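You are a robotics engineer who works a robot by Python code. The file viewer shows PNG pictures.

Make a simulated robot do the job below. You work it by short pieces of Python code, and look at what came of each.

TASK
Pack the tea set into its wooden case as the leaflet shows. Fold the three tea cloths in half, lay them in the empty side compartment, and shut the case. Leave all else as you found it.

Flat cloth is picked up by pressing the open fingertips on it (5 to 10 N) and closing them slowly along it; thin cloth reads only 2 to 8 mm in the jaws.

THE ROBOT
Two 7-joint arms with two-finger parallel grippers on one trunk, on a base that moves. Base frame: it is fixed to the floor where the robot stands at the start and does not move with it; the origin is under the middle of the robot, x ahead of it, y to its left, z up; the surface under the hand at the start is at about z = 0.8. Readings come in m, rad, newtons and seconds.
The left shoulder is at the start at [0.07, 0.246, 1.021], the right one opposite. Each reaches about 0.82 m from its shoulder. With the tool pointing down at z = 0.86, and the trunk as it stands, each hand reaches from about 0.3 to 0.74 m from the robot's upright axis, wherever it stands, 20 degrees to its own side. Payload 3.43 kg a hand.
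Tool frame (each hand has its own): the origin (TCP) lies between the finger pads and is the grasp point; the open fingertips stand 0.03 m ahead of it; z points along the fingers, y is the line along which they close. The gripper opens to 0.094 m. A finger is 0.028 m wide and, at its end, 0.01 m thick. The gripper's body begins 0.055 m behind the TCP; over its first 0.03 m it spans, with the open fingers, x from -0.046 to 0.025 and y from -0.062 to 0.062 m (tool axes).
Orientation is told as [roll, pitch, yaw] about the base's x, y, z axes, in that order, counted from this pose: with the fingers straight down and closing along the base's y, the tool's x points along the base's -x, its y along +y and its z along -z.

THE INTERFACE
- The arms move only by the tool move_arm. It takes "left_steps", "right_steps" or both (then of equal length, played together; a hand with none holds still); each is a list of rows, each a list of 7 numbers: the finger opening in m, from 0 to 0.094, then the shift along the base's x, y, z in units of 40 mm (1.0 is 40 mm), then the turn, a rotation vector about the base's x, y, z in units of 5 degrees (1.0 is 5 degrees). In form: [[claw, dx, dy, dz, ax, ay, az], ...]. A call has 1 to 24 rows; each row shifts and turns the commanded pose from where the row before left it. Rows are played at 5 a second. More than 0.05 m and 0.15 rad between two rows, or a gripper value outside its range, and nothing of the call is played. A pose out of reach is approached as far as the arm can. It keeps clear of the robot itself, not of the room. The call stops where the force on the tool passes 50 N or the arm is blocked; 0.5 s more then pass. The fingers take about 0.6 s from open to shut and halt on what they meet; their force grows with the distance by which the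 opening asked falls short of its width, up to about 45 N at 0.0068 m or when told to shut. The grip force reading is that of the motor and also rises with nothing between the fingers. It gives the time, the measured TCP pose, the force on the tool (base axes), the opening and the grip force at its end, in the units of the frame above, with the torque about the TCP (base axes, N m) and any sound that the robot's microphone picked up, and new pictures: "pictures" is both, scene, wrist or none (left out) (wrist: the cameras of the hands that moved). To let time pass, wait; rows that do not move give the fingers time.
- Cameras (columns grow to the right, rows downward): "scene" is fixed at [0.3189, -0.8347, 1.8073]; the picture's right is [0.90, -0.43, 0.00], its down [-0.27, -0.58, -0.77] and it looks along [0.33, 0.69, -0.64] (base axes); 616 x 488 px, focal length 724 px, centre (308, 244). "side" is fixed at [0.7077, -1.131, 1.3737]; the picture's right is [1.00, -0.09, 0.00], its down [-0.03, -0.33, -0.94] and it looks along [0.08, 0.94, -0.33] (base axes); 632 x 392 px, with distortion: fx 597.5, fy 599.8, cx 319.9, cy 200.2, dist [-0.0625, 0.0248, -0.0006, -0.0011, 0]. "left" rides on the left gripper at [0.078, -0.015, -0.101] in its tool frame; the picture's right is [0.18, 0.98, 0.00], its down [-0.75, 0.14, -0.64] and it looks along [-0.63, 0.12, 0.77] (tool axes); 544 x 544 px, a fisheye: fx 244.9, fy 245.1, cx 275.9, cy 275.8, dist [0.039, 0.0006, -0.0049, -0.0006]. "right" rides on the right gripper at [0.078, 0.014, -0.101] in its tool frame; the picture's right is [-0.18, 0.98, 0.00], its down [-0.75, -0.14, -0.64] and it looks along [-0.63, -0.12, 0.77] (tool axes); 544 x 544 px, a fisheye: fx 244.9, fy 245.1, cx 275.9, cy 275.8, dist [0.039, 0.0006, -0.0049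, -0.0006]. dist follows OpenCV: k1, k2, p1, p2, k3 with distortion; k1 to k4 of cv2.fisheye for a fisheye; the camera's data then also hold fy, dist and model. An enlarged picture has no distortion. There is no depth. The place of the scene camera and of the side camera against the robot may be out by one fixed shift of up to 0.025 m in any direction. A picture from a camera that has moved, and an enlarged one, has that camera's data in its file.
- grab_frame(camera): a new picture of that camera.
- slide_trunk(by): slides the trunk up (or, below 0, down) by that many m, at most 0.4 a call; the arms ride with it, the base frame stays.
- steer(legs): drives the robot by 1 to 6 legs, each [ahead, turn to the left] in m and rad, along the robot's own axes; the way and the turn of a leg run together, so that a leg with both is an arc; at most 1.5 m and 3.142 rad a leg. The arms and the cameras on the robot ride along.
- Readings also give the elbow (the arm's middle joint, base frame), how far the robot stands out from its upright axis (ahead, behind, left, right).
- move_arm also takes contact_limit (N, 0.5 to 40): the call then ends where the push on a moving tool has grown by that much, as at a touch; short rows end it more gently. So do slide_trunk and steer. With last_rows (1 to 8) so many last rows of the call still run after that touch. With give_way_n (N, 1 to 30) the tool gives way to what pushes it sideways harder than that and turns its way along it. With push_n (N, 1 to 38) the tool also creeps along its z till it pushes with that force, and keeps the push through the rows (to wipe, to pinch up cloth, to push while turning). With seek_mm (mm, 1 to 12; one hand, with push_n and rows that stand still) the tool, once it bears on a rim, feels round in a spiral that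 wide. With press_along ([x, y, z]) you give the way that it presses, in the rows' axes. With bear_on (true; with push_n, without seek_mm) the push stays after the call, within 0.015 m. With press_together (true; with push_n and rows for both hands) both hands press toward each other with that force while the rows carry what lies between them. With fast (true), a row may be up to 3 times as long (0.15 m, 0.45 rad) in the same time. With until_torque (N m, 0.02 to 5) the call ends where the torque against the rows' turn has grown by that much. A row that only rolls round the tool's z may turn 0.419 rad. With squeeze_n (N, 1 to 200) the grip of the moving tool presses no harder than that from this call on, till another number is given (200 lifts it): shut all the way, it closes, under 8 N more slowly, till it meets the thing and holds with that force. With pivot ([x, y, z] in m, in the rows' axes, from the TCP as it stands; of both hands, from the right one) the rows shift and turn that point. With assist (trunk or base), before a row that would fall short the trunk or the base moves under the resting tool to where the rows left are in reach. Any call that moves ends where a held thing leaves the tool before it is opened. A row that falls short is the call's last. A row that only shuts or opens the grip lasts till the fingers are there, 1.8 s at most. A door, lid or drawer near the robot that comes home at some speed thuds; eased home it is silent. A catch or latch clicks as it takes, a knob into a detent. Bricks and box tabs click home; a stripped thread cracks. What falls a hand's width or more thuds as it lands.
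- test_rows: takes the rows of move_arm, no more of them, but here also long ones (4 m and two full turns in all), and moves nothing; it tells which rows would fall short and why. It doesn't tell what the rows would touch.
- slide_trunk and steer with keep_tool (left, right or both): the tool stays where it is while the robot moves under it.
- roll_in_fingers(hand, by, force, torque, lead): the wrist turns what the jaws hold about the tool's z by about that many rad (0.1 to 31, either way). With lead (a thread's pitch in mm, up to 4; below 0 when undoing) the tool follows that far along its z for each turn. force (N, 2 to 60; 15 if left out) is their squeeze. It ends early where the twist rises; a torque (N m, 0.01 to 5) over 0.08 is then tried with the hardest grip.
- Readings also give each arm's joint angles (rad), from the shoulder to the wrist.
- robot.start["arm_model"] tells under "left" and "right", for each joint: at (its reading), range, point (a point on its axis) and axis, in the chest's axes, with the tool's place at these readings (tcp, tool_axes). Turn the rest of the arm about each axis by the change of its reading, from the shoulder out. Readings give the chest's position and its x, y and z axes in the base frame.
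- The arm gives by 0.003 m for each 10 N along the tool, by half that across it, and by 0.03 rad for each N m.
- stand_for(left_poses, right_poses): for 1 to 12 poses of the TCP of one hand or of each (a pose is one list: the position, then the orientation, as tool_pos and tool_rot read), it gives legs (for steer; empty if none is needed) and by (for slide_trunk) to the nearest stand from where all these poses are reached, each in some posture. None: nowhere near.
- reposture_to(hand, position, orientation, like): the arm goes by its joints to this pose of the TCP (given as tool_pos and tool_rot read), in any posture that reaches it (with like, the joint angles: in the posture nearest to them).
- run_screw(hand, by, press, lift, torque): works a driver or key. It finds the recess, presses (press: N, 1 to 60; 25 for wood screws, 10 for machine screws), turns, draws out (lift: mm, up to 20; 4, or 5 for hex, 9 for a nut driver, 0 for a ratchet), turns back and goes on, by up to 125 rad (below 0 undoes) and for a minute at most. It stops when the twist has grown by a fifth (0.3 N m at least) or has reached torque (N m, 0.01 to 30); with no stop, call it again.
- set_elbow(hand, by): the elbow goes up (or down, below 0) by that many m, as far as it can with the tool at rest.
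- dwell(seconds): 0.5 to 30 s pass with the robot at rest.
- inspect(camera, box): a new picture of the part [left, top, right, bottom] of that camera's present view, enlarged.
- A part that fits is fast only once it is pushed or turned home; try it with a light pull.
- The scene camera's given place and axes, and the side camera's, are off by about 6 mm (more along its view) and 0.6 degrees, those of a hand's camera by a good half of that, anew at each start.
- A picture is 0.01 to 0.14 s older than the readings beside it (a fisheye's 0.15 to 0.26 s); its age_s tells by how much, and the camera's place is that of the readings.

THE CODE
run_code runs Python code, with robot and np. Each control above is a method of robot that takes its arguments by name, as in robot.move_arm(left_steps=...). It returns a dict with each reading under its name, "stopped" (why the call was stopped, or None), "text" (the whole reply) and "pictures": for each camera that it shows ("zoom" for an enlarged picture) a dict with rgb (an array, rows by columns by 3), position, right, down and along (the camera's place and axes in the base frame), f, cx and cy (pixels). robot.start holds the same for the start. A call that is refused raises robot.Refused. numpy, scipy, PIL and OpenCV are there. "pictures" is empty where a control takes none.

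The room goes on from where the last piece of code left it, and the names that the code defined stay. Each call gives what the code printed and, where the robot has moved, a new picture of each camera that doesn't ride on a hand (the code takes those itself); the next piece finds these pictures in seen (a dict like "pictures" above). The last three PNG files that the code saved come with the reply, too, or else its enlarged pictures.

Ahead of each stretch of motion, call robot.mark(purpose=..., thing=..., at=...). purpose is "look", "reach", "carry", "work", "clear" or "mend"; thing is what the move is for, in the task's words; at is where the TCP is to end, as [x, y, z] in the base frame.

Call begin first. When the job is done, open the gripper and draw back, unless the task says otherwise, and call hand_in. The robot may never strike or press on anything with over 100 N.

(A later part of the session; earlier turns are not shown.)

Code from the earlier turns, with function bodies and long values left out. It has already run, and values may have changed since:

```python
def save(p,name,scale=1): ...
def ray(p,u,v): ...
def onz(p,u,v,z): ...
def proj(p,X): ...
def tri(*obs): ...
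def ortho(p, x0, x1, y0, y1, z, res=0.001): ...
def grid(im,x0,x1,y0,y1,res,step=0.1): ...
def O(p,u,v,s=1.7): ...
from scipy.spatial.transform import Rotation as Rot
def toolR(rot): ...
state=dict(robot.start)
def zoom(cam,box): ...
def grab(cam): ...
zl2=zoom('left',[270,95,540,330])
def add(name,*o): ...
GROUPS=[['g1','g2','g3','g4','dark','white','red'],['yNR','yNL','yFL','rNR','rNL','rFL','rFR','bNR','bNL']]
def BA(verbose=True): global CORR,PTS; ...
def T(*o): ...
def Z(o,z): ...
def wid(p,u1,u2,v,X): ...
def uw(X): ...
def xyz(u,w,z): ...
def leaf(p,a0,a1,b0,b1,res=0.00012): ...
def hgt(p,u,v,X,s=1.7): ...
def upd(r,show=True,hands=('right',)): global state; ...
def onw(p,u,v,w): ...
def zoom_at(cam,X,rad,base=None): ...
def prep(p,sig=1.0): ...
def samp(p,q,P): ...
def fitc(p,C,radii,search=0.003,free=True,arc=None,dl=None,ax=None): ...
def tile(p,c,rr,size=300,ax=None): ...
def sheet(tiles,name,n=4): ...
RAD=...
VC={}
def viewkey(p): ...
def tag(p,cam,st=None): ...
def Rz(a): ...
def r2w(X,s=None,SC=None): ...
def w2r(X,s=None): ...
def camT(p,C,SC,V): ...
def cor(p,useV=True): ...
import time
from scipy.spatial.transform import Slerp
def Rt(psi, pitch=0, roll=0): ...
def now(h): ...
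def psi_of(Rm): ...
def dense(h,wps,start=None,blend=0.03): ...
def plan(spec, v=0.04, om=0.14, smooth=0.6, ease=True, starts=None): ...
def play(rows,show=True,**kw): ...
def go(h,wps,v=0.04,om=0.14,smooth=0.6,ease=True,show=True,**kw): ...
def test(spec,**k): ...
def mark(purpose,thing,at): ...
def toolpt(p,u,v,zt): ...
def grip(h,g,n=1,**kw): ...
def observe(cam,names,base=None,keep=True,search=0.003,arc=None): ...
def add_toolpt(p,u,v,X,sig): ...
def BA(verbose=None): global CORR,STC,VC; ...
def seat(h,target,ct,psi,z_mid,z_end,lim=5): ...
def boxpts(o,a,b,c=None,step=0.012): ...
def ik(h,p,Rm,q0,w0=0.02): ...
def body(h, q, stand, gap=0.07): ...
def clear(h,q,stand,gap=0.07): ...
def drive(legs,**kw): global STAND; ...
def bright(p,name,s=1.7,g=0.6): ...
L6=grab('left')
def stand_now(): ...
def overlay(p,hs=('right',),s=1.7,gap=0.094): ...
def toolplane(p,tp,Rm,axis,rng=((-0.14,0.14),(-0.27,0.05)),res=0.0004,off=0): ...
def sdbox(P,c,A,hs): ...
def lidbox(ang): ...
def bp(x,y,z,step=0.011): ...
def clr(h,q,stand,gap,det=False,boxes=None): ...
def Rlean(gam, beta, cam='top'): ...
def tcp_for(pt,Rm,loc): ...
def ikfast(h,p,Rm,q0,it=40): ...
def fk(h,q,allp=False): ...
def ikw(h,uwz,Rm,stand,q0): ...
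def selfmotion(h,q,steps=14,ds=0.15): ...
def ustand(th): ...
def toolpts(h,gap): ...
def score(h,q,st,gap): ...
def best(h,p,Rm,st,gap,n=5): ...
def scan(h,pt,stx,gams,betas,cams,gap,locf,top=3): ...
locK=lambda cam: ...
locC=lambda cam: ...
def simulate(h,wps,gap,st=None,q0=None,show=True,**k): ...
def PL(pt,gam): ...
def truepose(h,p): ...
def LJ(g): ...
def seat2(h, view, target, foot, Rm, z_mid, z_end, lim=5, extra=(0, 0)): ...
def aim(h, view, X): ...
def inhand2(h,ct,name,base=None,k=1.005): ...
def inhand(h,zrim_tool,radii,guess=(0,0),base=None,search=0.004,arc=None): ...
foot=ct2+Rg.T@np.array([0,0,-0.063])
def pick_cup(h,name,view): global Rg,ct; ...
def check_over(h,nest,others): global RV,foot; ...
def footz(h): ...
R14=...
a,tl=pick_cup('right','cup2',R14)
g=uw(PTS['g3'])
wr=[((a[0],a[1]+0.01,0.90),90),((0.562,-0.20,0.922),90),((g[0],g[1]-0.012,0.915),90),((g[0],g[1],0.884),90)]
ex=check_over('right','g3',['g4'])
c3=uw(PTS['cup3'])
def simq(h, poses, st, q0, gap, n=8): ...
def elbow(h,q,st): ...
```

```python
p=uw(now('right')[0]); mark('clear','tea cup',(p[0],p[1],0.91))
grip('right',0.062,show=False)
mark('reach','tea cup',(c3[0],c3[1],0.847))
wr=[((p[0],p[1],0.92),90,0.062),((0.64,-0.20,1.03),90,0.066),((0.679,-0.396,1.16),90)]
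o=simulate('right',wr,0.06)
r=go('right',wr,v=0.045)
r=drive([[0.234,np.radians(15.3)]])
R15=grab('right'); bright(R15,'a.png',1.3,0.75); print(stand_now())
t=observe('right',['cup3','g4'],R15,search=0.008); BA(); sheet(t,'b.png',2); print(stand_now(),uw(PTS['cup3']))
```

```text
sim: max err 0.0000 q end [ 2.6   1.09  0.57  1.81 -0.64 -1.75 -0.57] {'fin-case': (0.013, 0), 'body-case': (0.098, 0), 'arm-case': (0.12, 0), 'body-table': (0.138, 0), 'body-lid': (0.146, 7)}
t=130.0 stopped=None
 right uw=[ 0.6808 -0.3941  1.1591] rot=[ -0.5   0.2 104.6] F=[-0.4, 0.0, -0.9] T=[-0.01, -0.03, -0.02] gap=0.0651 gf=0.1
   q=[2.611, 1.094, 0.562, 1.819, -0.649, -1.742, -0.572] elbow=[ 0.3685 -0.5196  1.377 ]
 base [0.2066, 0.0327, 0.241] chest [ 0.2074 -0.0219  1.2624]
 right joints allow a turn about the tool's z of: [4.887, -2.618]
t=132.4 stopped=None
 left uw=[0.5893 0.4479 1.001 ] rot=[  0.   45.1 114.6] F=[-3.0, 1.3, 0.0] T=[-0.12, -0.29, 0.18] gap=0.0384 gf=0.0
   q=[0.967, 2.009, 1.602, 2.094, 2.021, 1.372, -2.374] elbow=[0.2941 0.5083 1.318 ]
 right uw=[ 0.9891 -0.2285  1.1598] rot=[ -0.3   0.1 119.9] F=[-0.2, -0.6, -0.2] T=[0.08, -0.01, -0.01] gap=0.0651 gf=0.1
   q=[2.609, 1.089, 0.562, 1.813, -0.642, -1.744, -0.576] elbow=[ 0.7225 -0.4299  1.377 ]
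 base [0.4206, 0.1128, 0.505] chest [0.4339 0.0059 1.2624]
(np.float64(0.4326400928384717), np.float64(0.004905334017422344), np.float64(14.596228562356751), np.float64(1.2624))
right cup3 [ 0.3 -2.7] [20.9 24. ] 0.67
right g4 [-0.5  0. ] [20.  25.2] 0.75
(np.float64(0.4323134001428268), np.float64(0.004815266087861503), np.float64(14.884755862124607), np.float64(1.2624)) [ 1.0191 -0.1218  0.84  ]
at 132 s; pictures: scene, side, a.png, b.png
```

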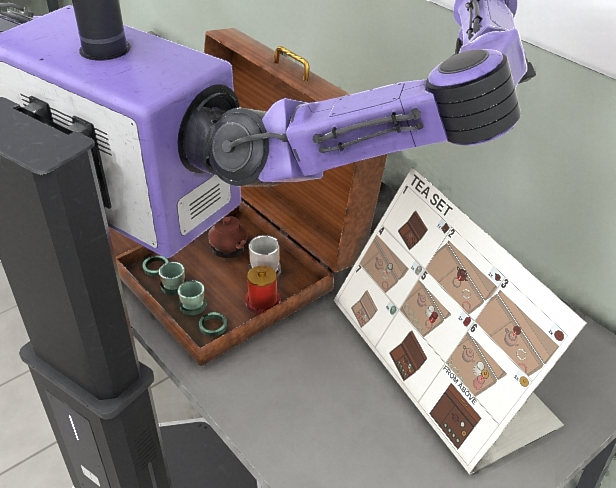

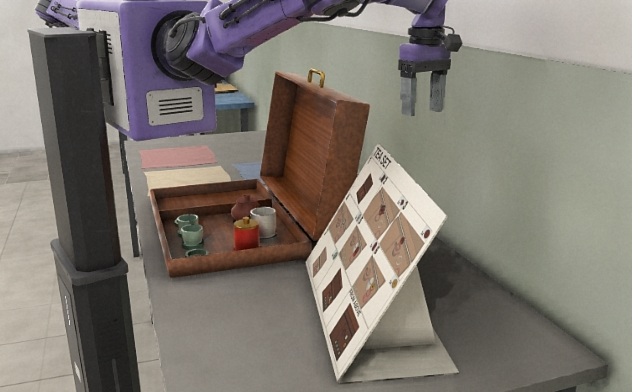

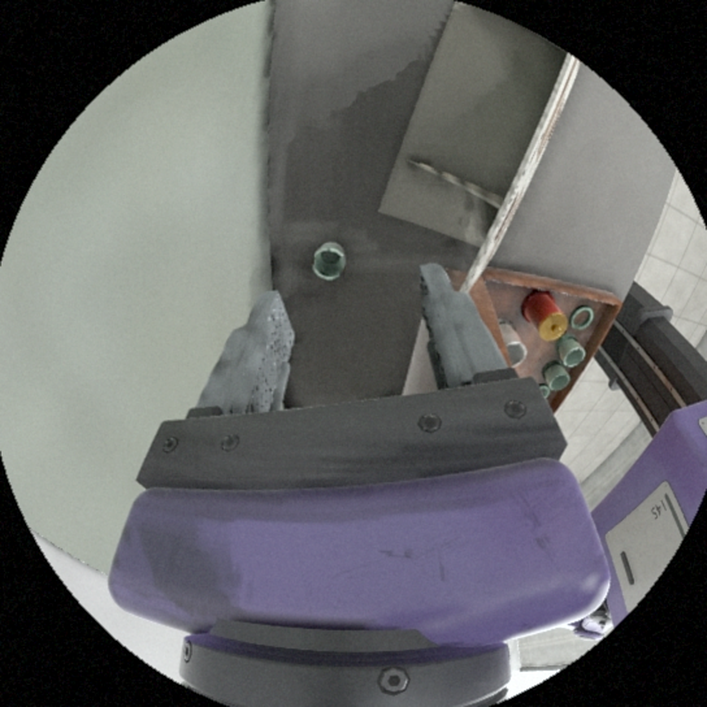

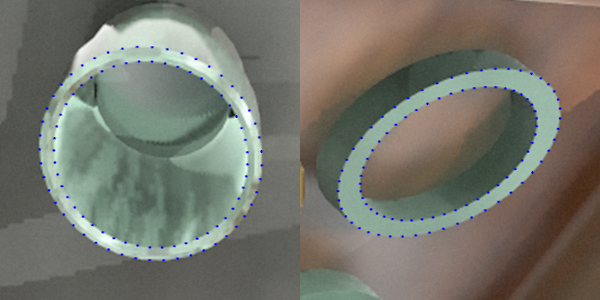

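```python
c3=uw(PTS['cup3']); RC=Rlean(-75,12,'bottom'); pg=tcp_for([c3[0],c3[1],0.830],RC,[0,0,0.017]); print(pg)
wr=[(pg+[-0.003,-0.035,0.11],RC),(pg+[0.001,-0.005,0.047],RC),(pg,RC)]
q=np.array(state['right_joint angles']); st=stand_now()
for x in sorted(selfmotion('right',q,6,0.25),key=lambda x:x[2])[:7]:
    print(elbow('right',x,st).round(3),end=' '); simulate('right',wr,0.065,q0=x)
```

```text
[ 1.02   -0.1252  0.8466]
[ 0.698 -0.296  1.507] sim: max err 0.0000 q end [ 1.82  0.41  0.27  1.36 -0.15 -0.63 -1.46] {'fin-leaf': (0.034, 2), 'arm-leaf': (0.034, 9), 'body-wall': (0.035, 7), 'body-leaf': (0.036, 4), 'arm-lid': (0.037, 9)}
[ 0.7   -0.327  1.494] sim: max err 0.0000 q end [ 1.8   0.48  0.36  1.36 -0.32 -0.66 -1.34] {'arm-leaf': (0.033, 9), 'fin-leaf': (0.034, 2), 'body-wall': (0.035, 7), 'body-leaf': (0.036, 4), 'arm-wall': (0.042, 7)}
[ 0.703 -0.355  1.476] sim: max err 0.0000 q end [ 1.77  0.54  0.45  1.36 -0.47 -0.7  -1.24] {'arm-leaf': (0.032, 9), 'fin-leaf': (0.034, 2), 'body-wall': (0.035, 7), 'body-leaf': (0.036, 4), 'arm-wall': (0.042, 7)}
[ 0.707 -0.381  1.454] sim: max err 0.0000 q end [ 1.73  0.59  0.53  1.36 -0.59 -0.74 -1.16] {'arm-leaf': (0.03, 9), 'fin-leaf': (0.034, 2), 'body-wall': (0.035, 7), 'body-leaf': (0.036, 4), 'arm-wall': (0.042, 7)}
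[ 0.711 -0.403  1.428] sim: max err 0.0000 q end [ 1.7   0.64  0.61  1.36 -0.68 -0.78 -1.09] {'arm-leaf': (0.029, 9), 'fin-leaf': (0.034, 2), 'body-wall': (0.035, 7), 'body-leaf': (0.036, 4), 'arm-wall': (0.042, 7)}
[ 0.716 -0.42   1.402] sim: max err 0.0000 q end [ 1.66  0.68  0.69  1.36 -0.76 -0.82 -1.04] {'arm-leaf': (0.027, 9), 'fin-leaf': (0.034, 2), 'body-wall': (0.035, 7), 'body-leaf': (0.036, 4), 'arm-wall': (0.042, 7)}
[ 0.721 -0.432  1.377] sim: max err 0.0000 q end [ 1.62  0.71  0.76  1.36 -0.83 -0.86 -1.  ] {'arm-leaf': (0.026, 9), 'fin-leaf': (0.034, 2), 'body-wall': (0.035, 7), 'body-leaf': (0.036, 4), 'arm-wall': (0.042, 7)}
at 132 s; pictures: none, as the robot has not moved
```

```python
r=go('right',wr[:2],v=0.035)
R16=grab('right'); bright(R16,'a.png',1.2,0.75)
t=observe('right',['cup3'],R16,search=0.005); BA(); sheet(t,'b.png',1)
c3=uw(PTS['cup3']); pg=aim('right',R16,tcp_for([c3[0],c3[1],0.830],RC,[0,0,0.017])); print(c3,pg)
o=simulate('right',[(pg,RC)],0.065)
```

```text
t=135.0 stopped=None
 right uw=[ 1.0233 -0.1292  0.895 ] rot=[  0.1 -12.  119.2] F=[0.0, -1.1, -0.7] T=[0.18, 0.02, -0.06] gap=0.0651 gf=0.1
   q=[1.761, 0.771, 0.735, 1.464, -0.808, -0.944, -0.948] elbow=[ 0.8271 -0.3389  1.283 ]
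 base [0.4206, 0.1128, 0.505] chest [0.435  0.0065 1.2624]
 right joints allow a turn about the tool's z of: [5.061, -2.269]
right cup3 [0.1 0.9] [20.9 23.9] 0.76
[ 1.0191 -0.1218  0.84  ] [ 1.0201 -0.1251  0.8466]
sim: max err 0.0000 q end [ 1.63  0.71  0.75  1.37 -0.82 -0.86 -1.  ] {'arm-leaf': (0.026, 2), 'body-wall': (0.034, 0), 'arm-wall': (0.04, 0), 'fin-wall': (0.048, 0)}
at 135 s; pictures: scene, side, a.png, b.png
```

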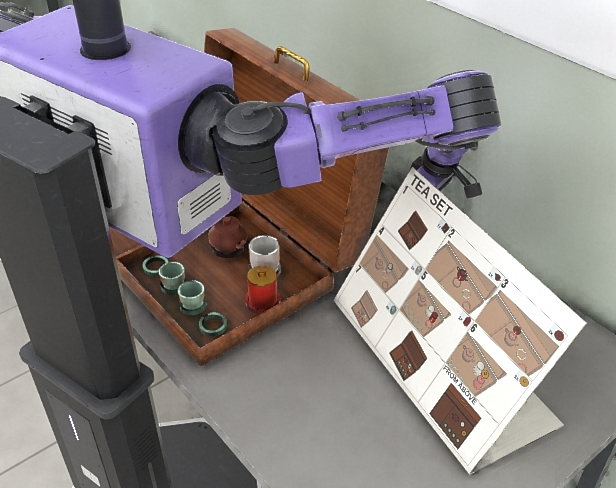

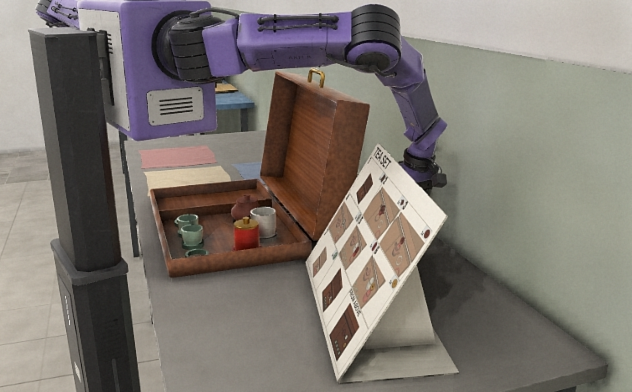

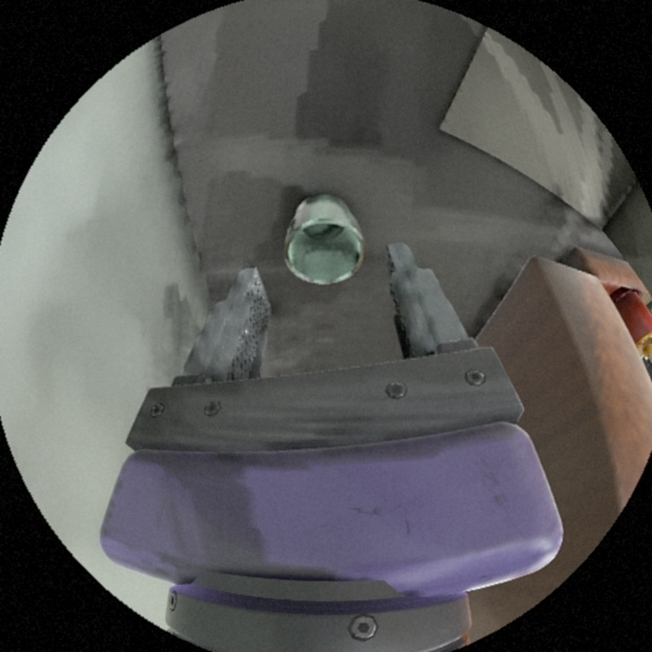

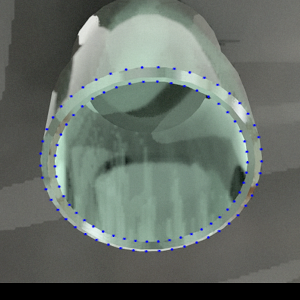

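```python
def inhand3(h,cg,Rg,name,base=None,k=1.005,arc=None,search=0.004):
    base=base or grab(h); tp,Rm=now(h); C=tp+Rm@cg; A=Rm@Rg.T; ax=(A[:,0],A[:,1])
    z=zoom_at(h,C,RAD[name][-1]*1.4,base); sv=VC.pop(viewkey(z),None)
    c,rr,s=fitc(z,C,RAD[name],search,ax=ax,arc=arc); tl=tile(z,c,rr,ax=ax); cam=cor(z)['position']
    if sv is not None: VC[viewkey(z)]=sv
    c2=cam+(c-cam)*k*np.mean(RAD[name])/rr.mean(); print('in hand',(Rm.T@(c-tp)*1000).round(1),(rr*1000).round(1),round(s,2),'scaled',(Rm.T@(c2-tp)*1000).round(1))
    return Rm.T@((c+c2)/2-tp),tl
r=go('right',[(pg,RC)],v=0.022,show=False)
r=grip('right',0.0,squeeze_n=12)
tp,Rg=now('right'); ct,tl=inhand3('right',Rg.T@(PTS['cup3']-tp),Rg,'cup1'); sheet([tl],'b.png',1)
g=uw(PTS['g4']); mark('carry','tea cup',(g[0],g[1],0.859))
wr=[(pg+[0,-0.005,0.05],RC),(pg+[-0.003,-0.04,0.13],RC),((0.99,-0.22,1.17),RC)]
o=simulate('right',wr,0.046)
r=go('right',wr,v=0.035)
c4=uw(PTS['cup4']); print(c4)
def cup4pose(gam,beta,cam,over=0.006,zc=0.835,out=0.001):
    Rm=Rlean(gam,beta,cam); g_=np.radians(gam); hz=np.array([np.cos(g_),np.sin(g_),0]); nz=np.array([hz[1],-hz[0],0])
    return tcp_for(np.array([c4[0],c4[1],zc])-over*hz+out*nz,Rm,[0.014 if cam=='top' else -0.014,0,0.03]),Rm
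t0=time.time(); out=[]
for th in(-20,-35,-50):
  for w in(0.25,0.33,0.41,0.49):
    for zc in(1.26,1.18):
      stx=(ustand(th),w,th,zc)
      for gam,beta,cam in((25,50,'bottom'),(32,50,'bottom'),(32,56,'bottom'),(25,65,'top'),(32,65,'top'),(32,72,'top')):
        p,Rm=cup4pose(gam,beta,cam); c,q=best('left',p,Rm,stx,0.056,3)
        if q is not None: out.append((c,stx,gam,beta,cam,q))
out.sort(key=lambda x:-x[0]); print(time.time()-t0)
for x in out[:14]: print(round(x[0],3),np.round(x[1],2),x[2:5],x[5].round(2),clr('left',x[5],x[1],0.056,True))
```

```text
t=137.9 stopped=None
 right uw=[ 1.0216 -0.1247  0.8475] rot=[  0.  -12.1 119.3] F=[0.3, -1.1, -0.4] T=[0.14, 0.08, -0.03] gap=0.0468 gf=10.3
   q=[1.634, 0.707, 0.745, 1.365, -0.808, -0.853, -1.016] elbow=[ 0.8356 -0.3214  1.255 ]
 base [0.4206, 0.1128, 0.505] chest [0.4349 0.0065 1.2624]
 left_mean force: [-2.97, 1.35, -0.01] | right_mean force: [0.07, -0.67, -0.4] | right joints allow a turn about the tool's z of: [5.061, -2.094]
in hand [-2.4  0.1  8.2] [20.9 24. ] 0.71 scaled [-2.6  0.1  8.4]
sim: max err 0.0000 q end [ 2.58  1.15  0.61  1.74 -0.5  -1.73 -0.66] {'body-wall': (0.035, 0), 'arm-leaf': (0.036, 0), 'body-leaf': (0.038, 4), 'arm-wall': (0.042, 0), 'fin-leaf': (0.047, 6)}
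t=140.7 stopped=None
 right uw=[ 0.9916 -0.2196  1.1699] rot=[ -0.1 -12.1 118.8] F=[-0.6, -0.5, -1.0] T=[0.09, -0.08, -0.07] gap=0.0468 gf=9.8
   q=[2.571, 1.162, 0.63, 1.747, -0.504, -1.74, -0.646] elbow=[ 0.7195 -0.4416  1.36  ]
 base [0.4206, 0.1128, 0.505] chest [0.4352 0.0065 1.2624]
 right joints allow a turn about the tool's z of: [4.887, -2.443]
[0.8947 0.1987 0.8398]
5.654020071029663
0.022 [  0.4    0.41 -35.     1.18] (25, 50, 'bottom') [0.96 0.47 2.08 0.92 1.26 1.92 0.72] {'fin-lid': 0.006, 'arm-wall': 0.022, 'arm-lid': 0.024, 'body-table': 0.028}
0.021 [  0.43   0.33 -20.     1.18] (25, 50, 'bottom') [1.24 0.36 1.46 0.96 1.78 1.74 0.67] {'fin-lid': 0.006, 'arm-lid': 0.021, 'arm-wall': 0.021, 'body-table': 0.028}
0.021 [  0.37   0.33 -50.     1.18] (25, 50, 'bottom') [1.37 1.18 1.2  1.35 2.09 1.53 0.62] {'fin-lid': 0.006, 'arm-lid': 0.021, 'arm-wall': 0.021, 'body-table': 0.028}
0.021 [  0.37   0.49 -50.     1.18] (25, 50, 'bottom') [1.22 0.68 1.5  0.83 1.95 1.67 0.7 ] {'fin-lid': 0.006, 'arm-wall': 0.021, 'arm-lid': 0.027, 'body-table': 0.028}
0.021 [  0.43   0.25 -20.     1.18] (32, 50, 'bottom') [1.14 0.69 1.6  1.29 1.71 1.66 0.8 ] {'fin-lid': 0.003, 'arm-lid': 0.025, 'body-lid': 0.028, 'body-table': 0.028}
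0.021 [  0.43   0.41 -20.     1.18] (32, 50, 'bottom') [1.11 0.13 1.8  0.73 1.47 1.77 0.8 ] {'fin-lid': 0.003, 'arm-lid': 0.023, 'body-lid': 0.028, 'body-table': 0.028}
0.021 [  0.4    0.25 -35.     1.18] (32, 50, 'bottom') [1.49 1.04 1.04 1.44 2.17 1.42 0.69] {'fin-lid': 0.003, 'arm-lid': 0.021, 'body-lid': 0.028, 'body-table': 0.028}
0.021 [  0.4    0.33 -35.     1.18] (32, 50, 'bottom') [1.04 0.86 1.74 1.3  1.73 1.59 0.88] {'fin-lid': 0.003, 'body-lid': 0.028, 'body-table': 0.028, 'arm-wall': 0.031}
0.021 [  0.4    0.41 -35.     1.18] (32, 50, 'bottom') [1.5  0.53 0.96 1.06 2.45 1.37 0.74] {'fin-lid': 0.003, 'body-lid': 0.028, 'body-table': 0.028, 'arm-wall': 0.031}
0.021 [  0.4    0.49 -35.     1.18] (32, 50, 'bottom') [1.35 0.24 1.15 0.62 2.3  1.56 0.74] {'fin-lid': 0.003, 'arm-lid': 0.023, 'body-lid': 0.028, 'body-table': 0.028}
0.021 [  0.37   0.33 -50.     1.18] (32, 50, 'bottom') [1.74 1.15 0.67 1.43 2.44 1.32 0.62] {'fin-lid': 0.003, 'arm-lid': 0.021, 'body-lid': 0.028, 'body-table': 0.028}
0.021 [  0.37   0.41 -50.     1.18] (32, 50, 'bottom') [1.41 1.01 1.15 1.26 2.27 1.36 0.79] {'fin-lid': 0.003, 'body-lid': 0.028, 'body-table': 0.028, 'arm-wall': 0.031}
0.021 [  0.37   0.49 -50.     1.18] (32, 50, 'bottom') [1.05 0.77 1.81 0.99 1.77 1.57 0.91] {'fin-lid': 0.003, 'body-lid': 0.028, 'body-table': 0.028, 'arm-wall': 0.031}
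0.019 [  0.43   0.25 -20.     1.18] (32, 56, 'bottom') [1.5  0.56 0.93 1.19 2.39 1.52 0.53] {'fin-lid': 0.003, 'body-table': 0.011, 'arm-wall': 0.021, 'arm-lid': 0.023}
at 141 s; pictures: scene, side, b.png
```

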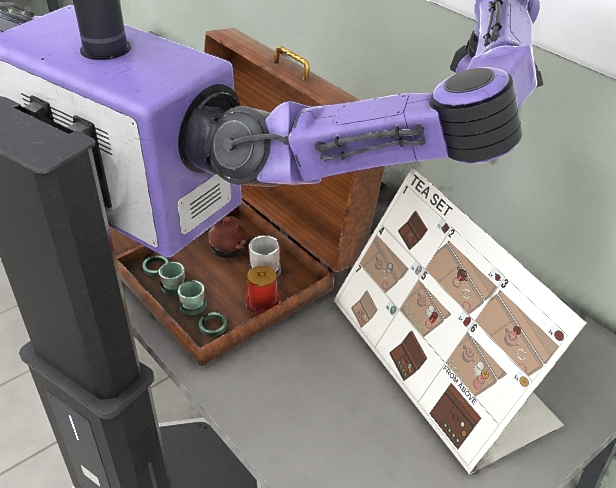

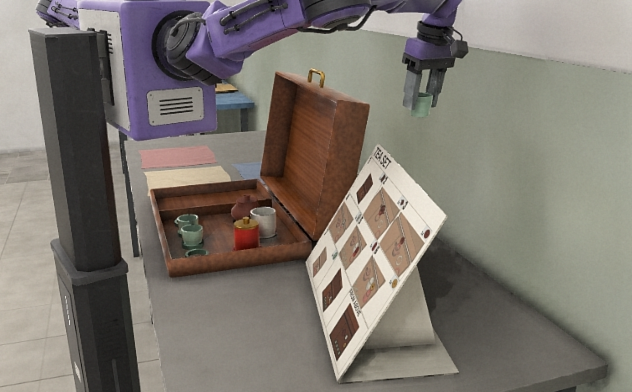

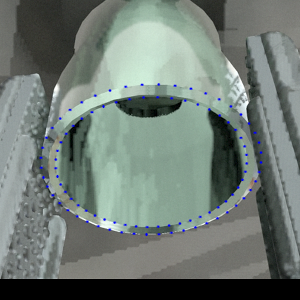

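```python
mark('reach','tea cup',(c4[0],c4[1],0.85))
wl=[((0.66,0.49,1.12),Rlean(170,20,'top'),0.05),((0.75,0.47,1.28),262,0.057)]
o=simulate('left',wl,0.057); test({'left':wl})
def sweep(legs,st,qs,gaps):
    u,w,th,z=st; th=np.radians(th); worst={}; col=0
    for L_,T_ in legs:
        for i in range(20):
            th+=T_/40; u+=L_/20*np.cos(th); w+=L_/20*np.sin(th); th+=T_/40
            for h in qs:
                for k,v in clr(h,qs[h],(u,w,np.degrees(th),z),gaps[h],True).items(): worst[h[0]+':'+k]=min(worst.get(h[0]+':'+k,9),v)
            col=max(col,max(u+a*np.cos(th)-b*np.sin(th) for a in(-0.06,-0.17) for b in(-0.11,0.11)))
    print('end',round(u,3),round(w,3),round(np.degrees(th),1),'column u max',round(col,3),dict(sorted(worst.items(),key=lambda kv:kv[1])[:5]))
legs=[[-0.275,np.radians(-105)],[-0.327,0],[0,np.radians(55)],[0.185,0]]
sweep(legs,stand_now(),{'left':o[-1][2],'right':np.array(state['right_joint angles'])},{'left':0.057,'right':0.05})
```

```text
sim: max err 0.0007 q end [1.94 1.28 1.76 1.83 0.55 2.84 0.52] {'fin-lid': (0.143, 18), 'fin-case': (0.156, 0), 'body-lid': (0.177, 14), 'body-table': (0.216, 0), 'arm-lid': (0.225, 14)}
23 rows: every row is in reach
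end 0.397 0.371 -35.1 column u max 0.411 {'r:fin-leaf': 0.072, 'l:fin-handle': 0.073, 'l:body-wall': 0.078, 'l:arm-handle': 0.09, 'r:body-wall': 0.105}
at 141 s; pictures: scene, side
```

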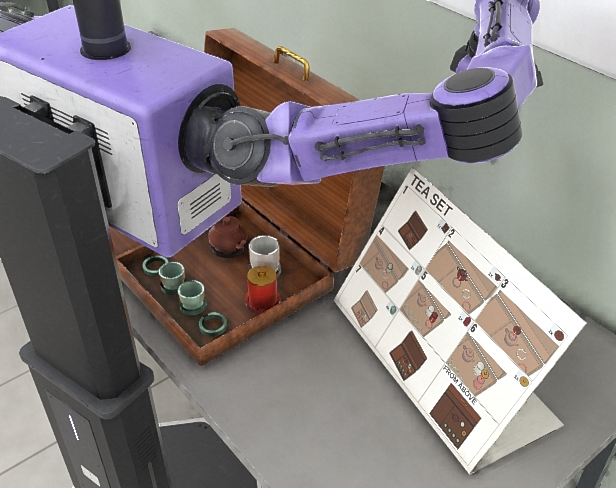

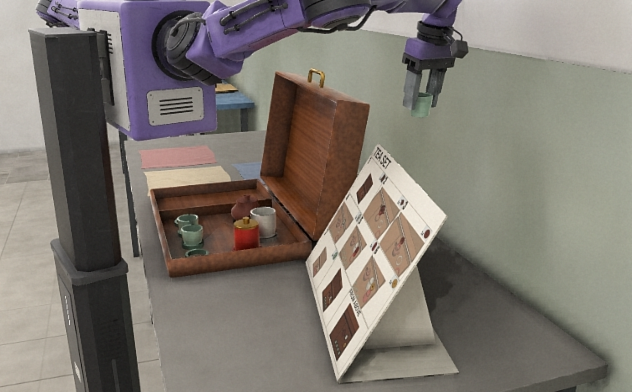

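```python
wl=[((0.66,0.49,1.11),Rlean(170,20,'top'),0.05),((0.76,0.47,1.26),Rt(262,10),0.057)]
r=go('left',wl,v=0.045,om=0.145)
sweep(legs,stand_now(),{'left':np.array(state['left_joint angles']),'right':np.array(state['right_joint angles'])},{'left':0.057,'right':0.05})
r=drive(legs[:3]); print(stand_now())
L10=grab('left'); R17=grab('right'); save(L10,'a.png',1.3); save(R17,'b.png',1.3)
```

```text
t=146.1 stopped=None
 left uw=[0.7624 0.4711 1.2598] rot=[ 10.1   1.3 -83.9] F=[1.1, -0.3, -0.4] T=[0.01, 0.14, 0.0] gap=0.0564 gf=0.0
   q=[1.405, 1.337, 2.309, 1.948, 0.67, 2.553, 0.763] elbow=[0.457  0.5526 1.268 ]
 base [0.4206, 0.1128, 0.505] chest [0.4349 0.0064 1.2624]
 left joints allow a turn about the tool's z of: [3.84, -2.443]
end 0.397 0.371 -35.1 column u max 0.411 {'l:fin-handle': 0.047, 'l:arm-handle': 0.057, 'l:arm-lid': 0.072, 'r:fin-leaf': 0.072, 'l:fin-lid': 0.081}
t=155.7 stopped=None
 left uw=[0.8203 0.528  1.2597] rot=[  10.     1.2 -135.5] F=[0.5, -0.1, -0.3] T=[0.01, 0.07, 0.0] gap=0.0564 gf=0.0
   q=[1.412, 1.337, 2.302, 1.946, 0.672, 2.552, 0.763] elbow=[0.6946 0.8183 1.268 ]
 right uw=[ 0.4209 -0.0801  1.1696] rot=[ -0.1 -12.   67.2] F=[-0.8, -0.3, -0.8] T=[0.06, -0.12, -0.04] gap=0.0468 gf=9.5
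   q=[2.574, 1.162, 0.625, 1.749, -0.504, -1.738, -0.648] elbow=[ 0.0783 -0.0044  1.36  ]
 base [0.1213, 0.5414, -0.397] chest [0.2529 0.4961 1.2624]
 cut short: leg 1
(np.float64(0.2502591371021199), np.float64(0.4942764404880818), np.float64(-36.74222057533317), np.float64(1.2624))
at 156 s; pictures: scene, side, a.png, b.png
```

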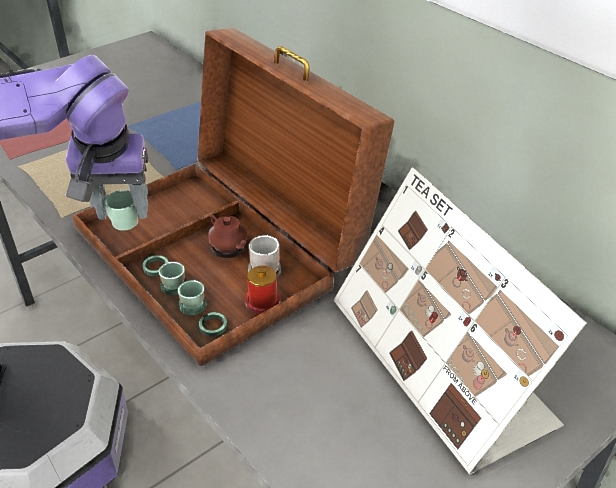

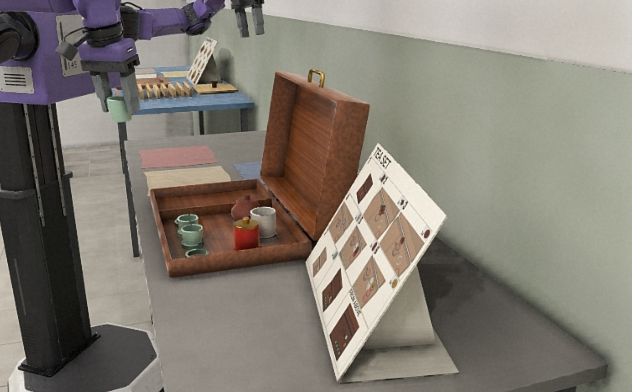

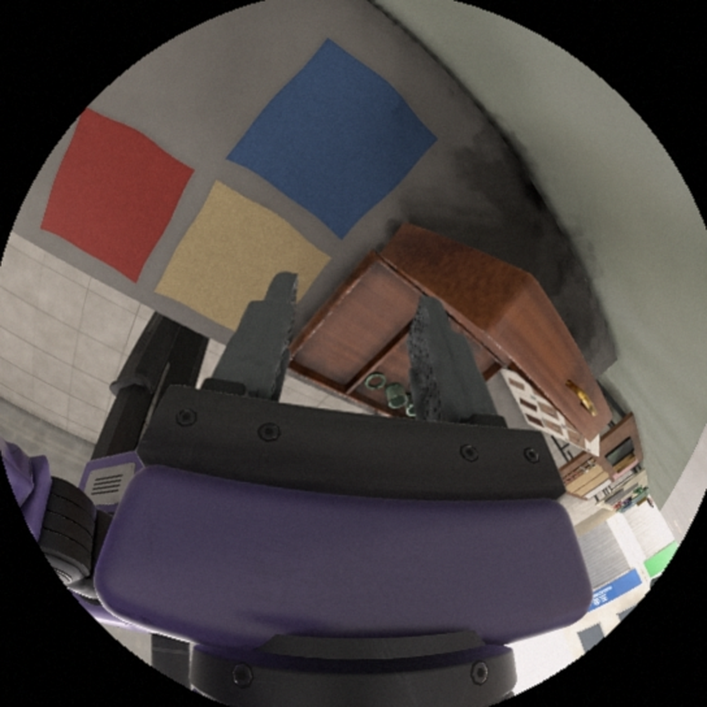

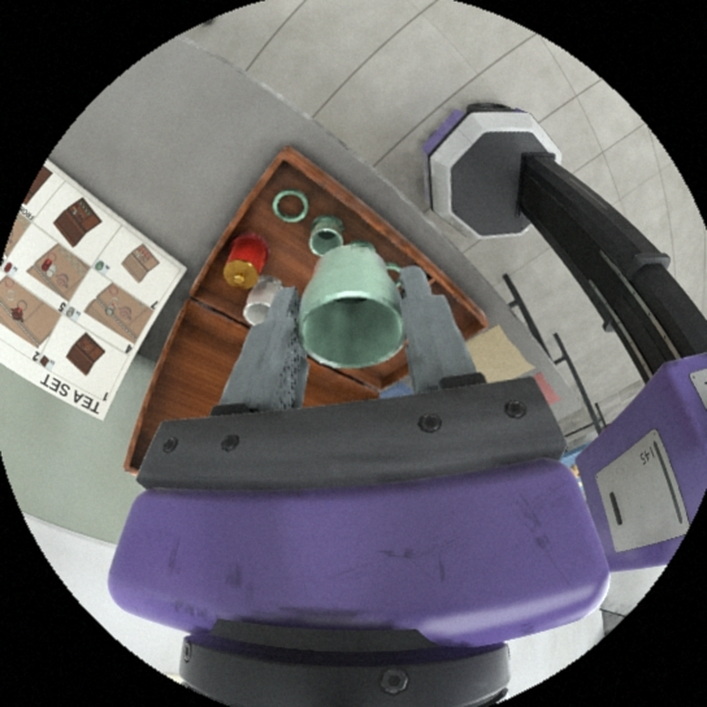

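```python
print([l for l in r['text'].split('\n') if 'leg' in l or 'sound' in l or 'bump' in l])
def corner_obs(cam,n,base,X=None,rad=0.03):
    z=zoom_at(cam,PTS[n] if X is None else X,rad,base); return z
t=observe('right',['g4'],R17,search=0.014)+observe('left',['g1'],L10,search=0.014)
for n,uv in(('rNL',(85,108)),('rFL',(None,None))): pass
sheet(t,'b.png',2)
for n in('yNL','yFL','bNR','bNL','rFR','rNR','rFL','rNL'): print(n,(proj(cor(L10),PTS[n])[0]*1.3).round(1))
bright(L10,'a.png',2.0,0.8)
```

```text
['cut short: leg 1']
right g4 [ 1.2 -0.7] [20.1 25.2] 0.9
left g1 [-2.8 -3.2] [20.  25.4] 0.78
yNL [153.3 289.1]
yFL [216.1 177.3]
bNR [342.4 237.8]
bNL [225.3 156.6]
rFR [195.  168.3]
rNR [135.6 281.9]
rFL [ 84.1 104.1]
rNL [ 39.3 226.3]
at 156 s; pictures: b.png, a.png
```

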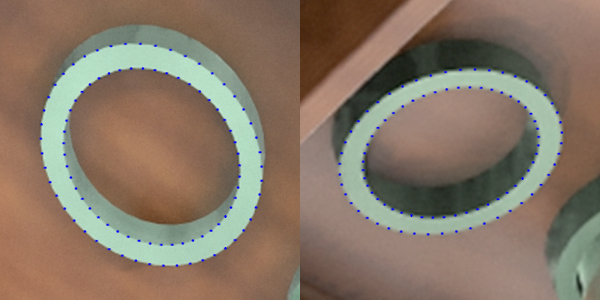

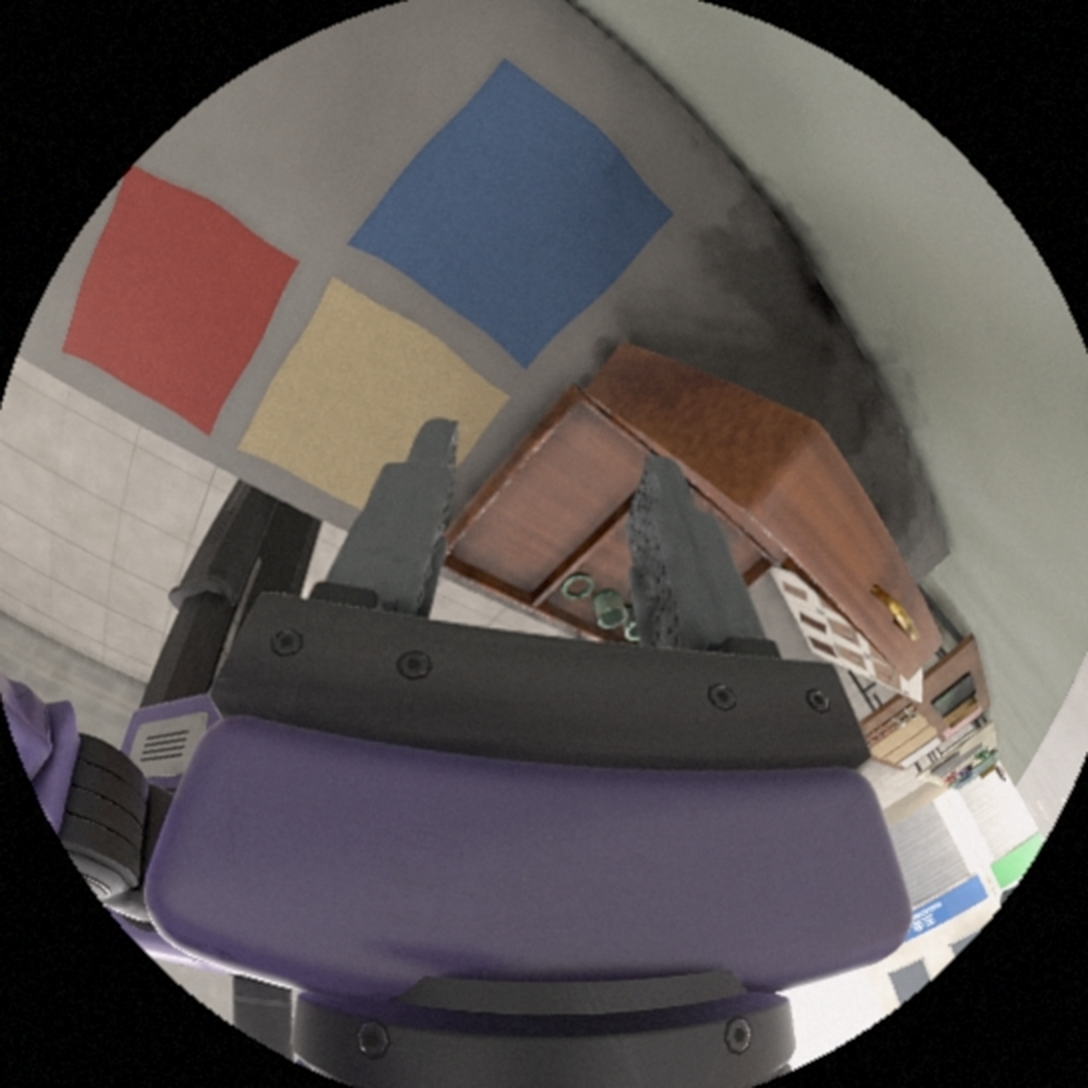

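```python
for n,uv in(('yNL',(238,448)),('yFL',(332,277)),('bNR',(527,368)),('bNL',(348,244)),('rFR',(299,262)),('rNR',(210,436)),('rNL',(63,350)),('lidBB',(622,344))): add(n,O(L10,*uv,2))
add('bFL',O(L10,505,59,2),(L6,535/1.7,70/1.7)); add('bFR',O(L10,673,212,2),(L6,483/1.7,288/1.7)); add('yFR',O(L10,510,398,2),(L6,238/1.7,263/1.7),O(zl2,209,718))
GROUPS[1]+=['bFL','bFR','yFR']
BA(); print(stand_now(),{n:uw(PTS[n]).round(3) for n in GROUPS[1]})
mark('carry','tea cup',(g[0],g[1],0.859))
r=drive([[0.178,0]]); print(stand_now())
RQ=Rz(np.radians(-15))@Rg
foot=ct+Rg.T@np.array([0,0,-0.042]); g=uw(PTS['g4'])
wr=[(tcp_for([g[0],g[1]-0.02,0.91],RQ,foot),RQ),(tcp_for([g[0],g[1],0.836],RQ,foot),RQ)]
o=simulate('right',wr,0.046); test({'right':wr})
```

```text
(np.float64(0.2512259051501242), np.float64(0.4959596514930091), np.float64(-36.843262468867145), np.float64(1.2624)) {'yNR': array([0.476, 0.413, 0.798]), 'yNL': array([0.48 , 0.663, 0.798]), 'yFL': array([0.732, 0.656, 0.798]), 'rNR': array([0.475, 0.703, 0.798]), 'rNL': array([0.48 , 0.951, 0.798]), 'rFL': array([0.731, 0.944, 0.798]), 'rFR': array([0.726, 0.696, 0.798]), 'bNR': array([0.768, 0.413, 0.798]), 'bNL': array([0.769, 0.662, 0.798]), 'bFL': array([1.021, 0.655, 0.798]), 'bFR': array([1.017, 0.409, 0.798]), 'yFR': array([0.726, 0.406, 0.798])}
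t=158.0 stopped=None
 left uw=[0.9557 0.4251 1.2605] rot=[  10.1    1.3 -135.4] F=[0.9, -0.8, -0.7] T=[0.09, 0.12, 0.0] gap=0.0564 gf=0.0
   q=[1.412, 1.337, 2.302, 1.946, 0.672, 2.552, 0.763] elbow=[0.8303 0.7147 1.268 ]
 right uw=[ 0.5578 -0.1841  1.17  ] rot=[ -0.2 -12.   67.3] F=[-0.4, 0.1, -1.5] T=[0.02, -0.05, -0.05] gap=0.0468 gf=9.7
   q=[2.574, 1.162, 0.625, 1.749, -0.504, -1.738, -0.648] elbow=[ 0.2157 -0.1094  1.36  ]
 base [0.2825, 0.4773, -0.391] chest [0.3884 0.3919 1.2624]
(np.float64(0.3867533222626427), np.float64(0.39172621534697466), np.float64(-36.71985600432164), np.float64(1.2624))
sim: max err 0.0000 q end [ 1.86  1.    0.64  1.89 -1.1  -0.99 -1.29] {'fin-case': (0.015, 8), 'body-case': (0.096, 8), 'arm-case': (0.122, 8), 'body-table': (0.136, 8), 'body-lid': (0.217, 5)}
9 rows: every row is in reach
at 158 s; pictures: scene, side
```

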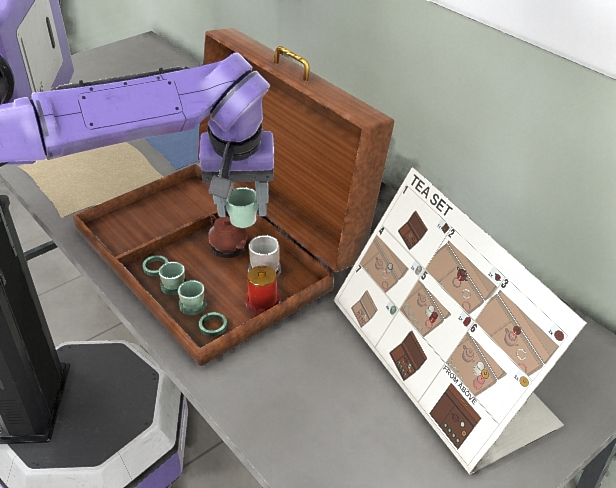

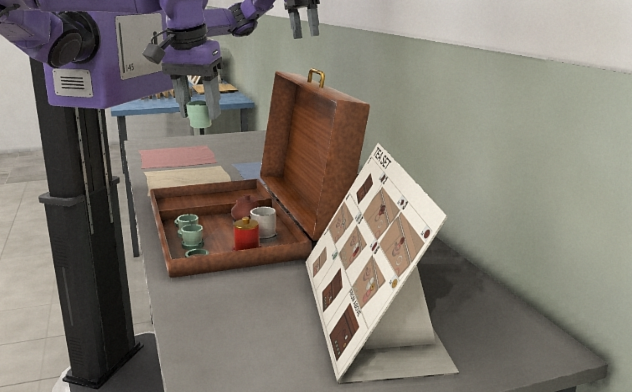

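```python
wr=[(tcp_for([g[0],g[1]-0.02,0.91],RQ,foot),RQ),(tcp_for([g[0],g[1],0.842],RQ,foot),RQ)]
r=go('right',wr,v=0.04)
RV=grab('right'); save(RV,'a.png',1.3)
ct2,tl2=inhand3('right',ct,Rg,'cup1',RV); foot=ct2+Rg.T@np.array([0,0,-0.042])
a0=14.24-90
t=observe('right',['g4'],RV,search=0.006,arc=[(a0-85,a0+85)]); BA()
tt,Rtrue=truepose('right',RV); F_=tt+Rtrue@foot
z=zoom_at('right',PTS['g4'],0.036,RV); c2,r2,s2=fitc(z,F_,[0.0188],0.002,free=False,arc=[(a0-55,a0+55)])
print('foot seen',uw(c2),uw(F_),uw(PTS['g4'])); sheet([tl2,tile(z,c2,r2)]+t,'b.png',3)
zsd=zoom('side',[172,215,222,270]); bright(zsd,'c.png',1.3,0.8); print(proj(cor(zsd),[F_,PTS['g4']])*1.3)
```

```text
t=160.3 stopped=None
 right uw=[ 0.5501 -0.0774  0.8938] rot=[  0.  -12.4 104.5] F=[-0.1, -0.7, -1.4] T=[0.13, -0.04, -0.01] gap=0.0468 gf=10.2
   q=[1.878, 1.018, 0.642, 1.901, -1.08, -1.021, -1.292] elbow=[ 0.2901 -0.1376  1.291 ]
 base [0.2825, 0.4773, -0.391] chest [0.3893 0.3915 1.2625]
 right joints allow a turn about the tool's z of: [5.934, -1.745]
in hand [-2.5  0.3  8.3] [20.9 24. ] 0.61 scaled [-2.4  0.4  8.2]
right g4 [-0.5  1.6] [20.1 25.3] 0.97
foot seen [ 0.5485 -0.0738  0.8439] [ 0.5482 -0.0745  0.8439] [ 0.5477 -0.0731  0.8194]
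[[407.056  257.2115]
 [410.6364 351.4876]]
at 160 s; pictures: scene, side, a.png, b.png, c.png
```

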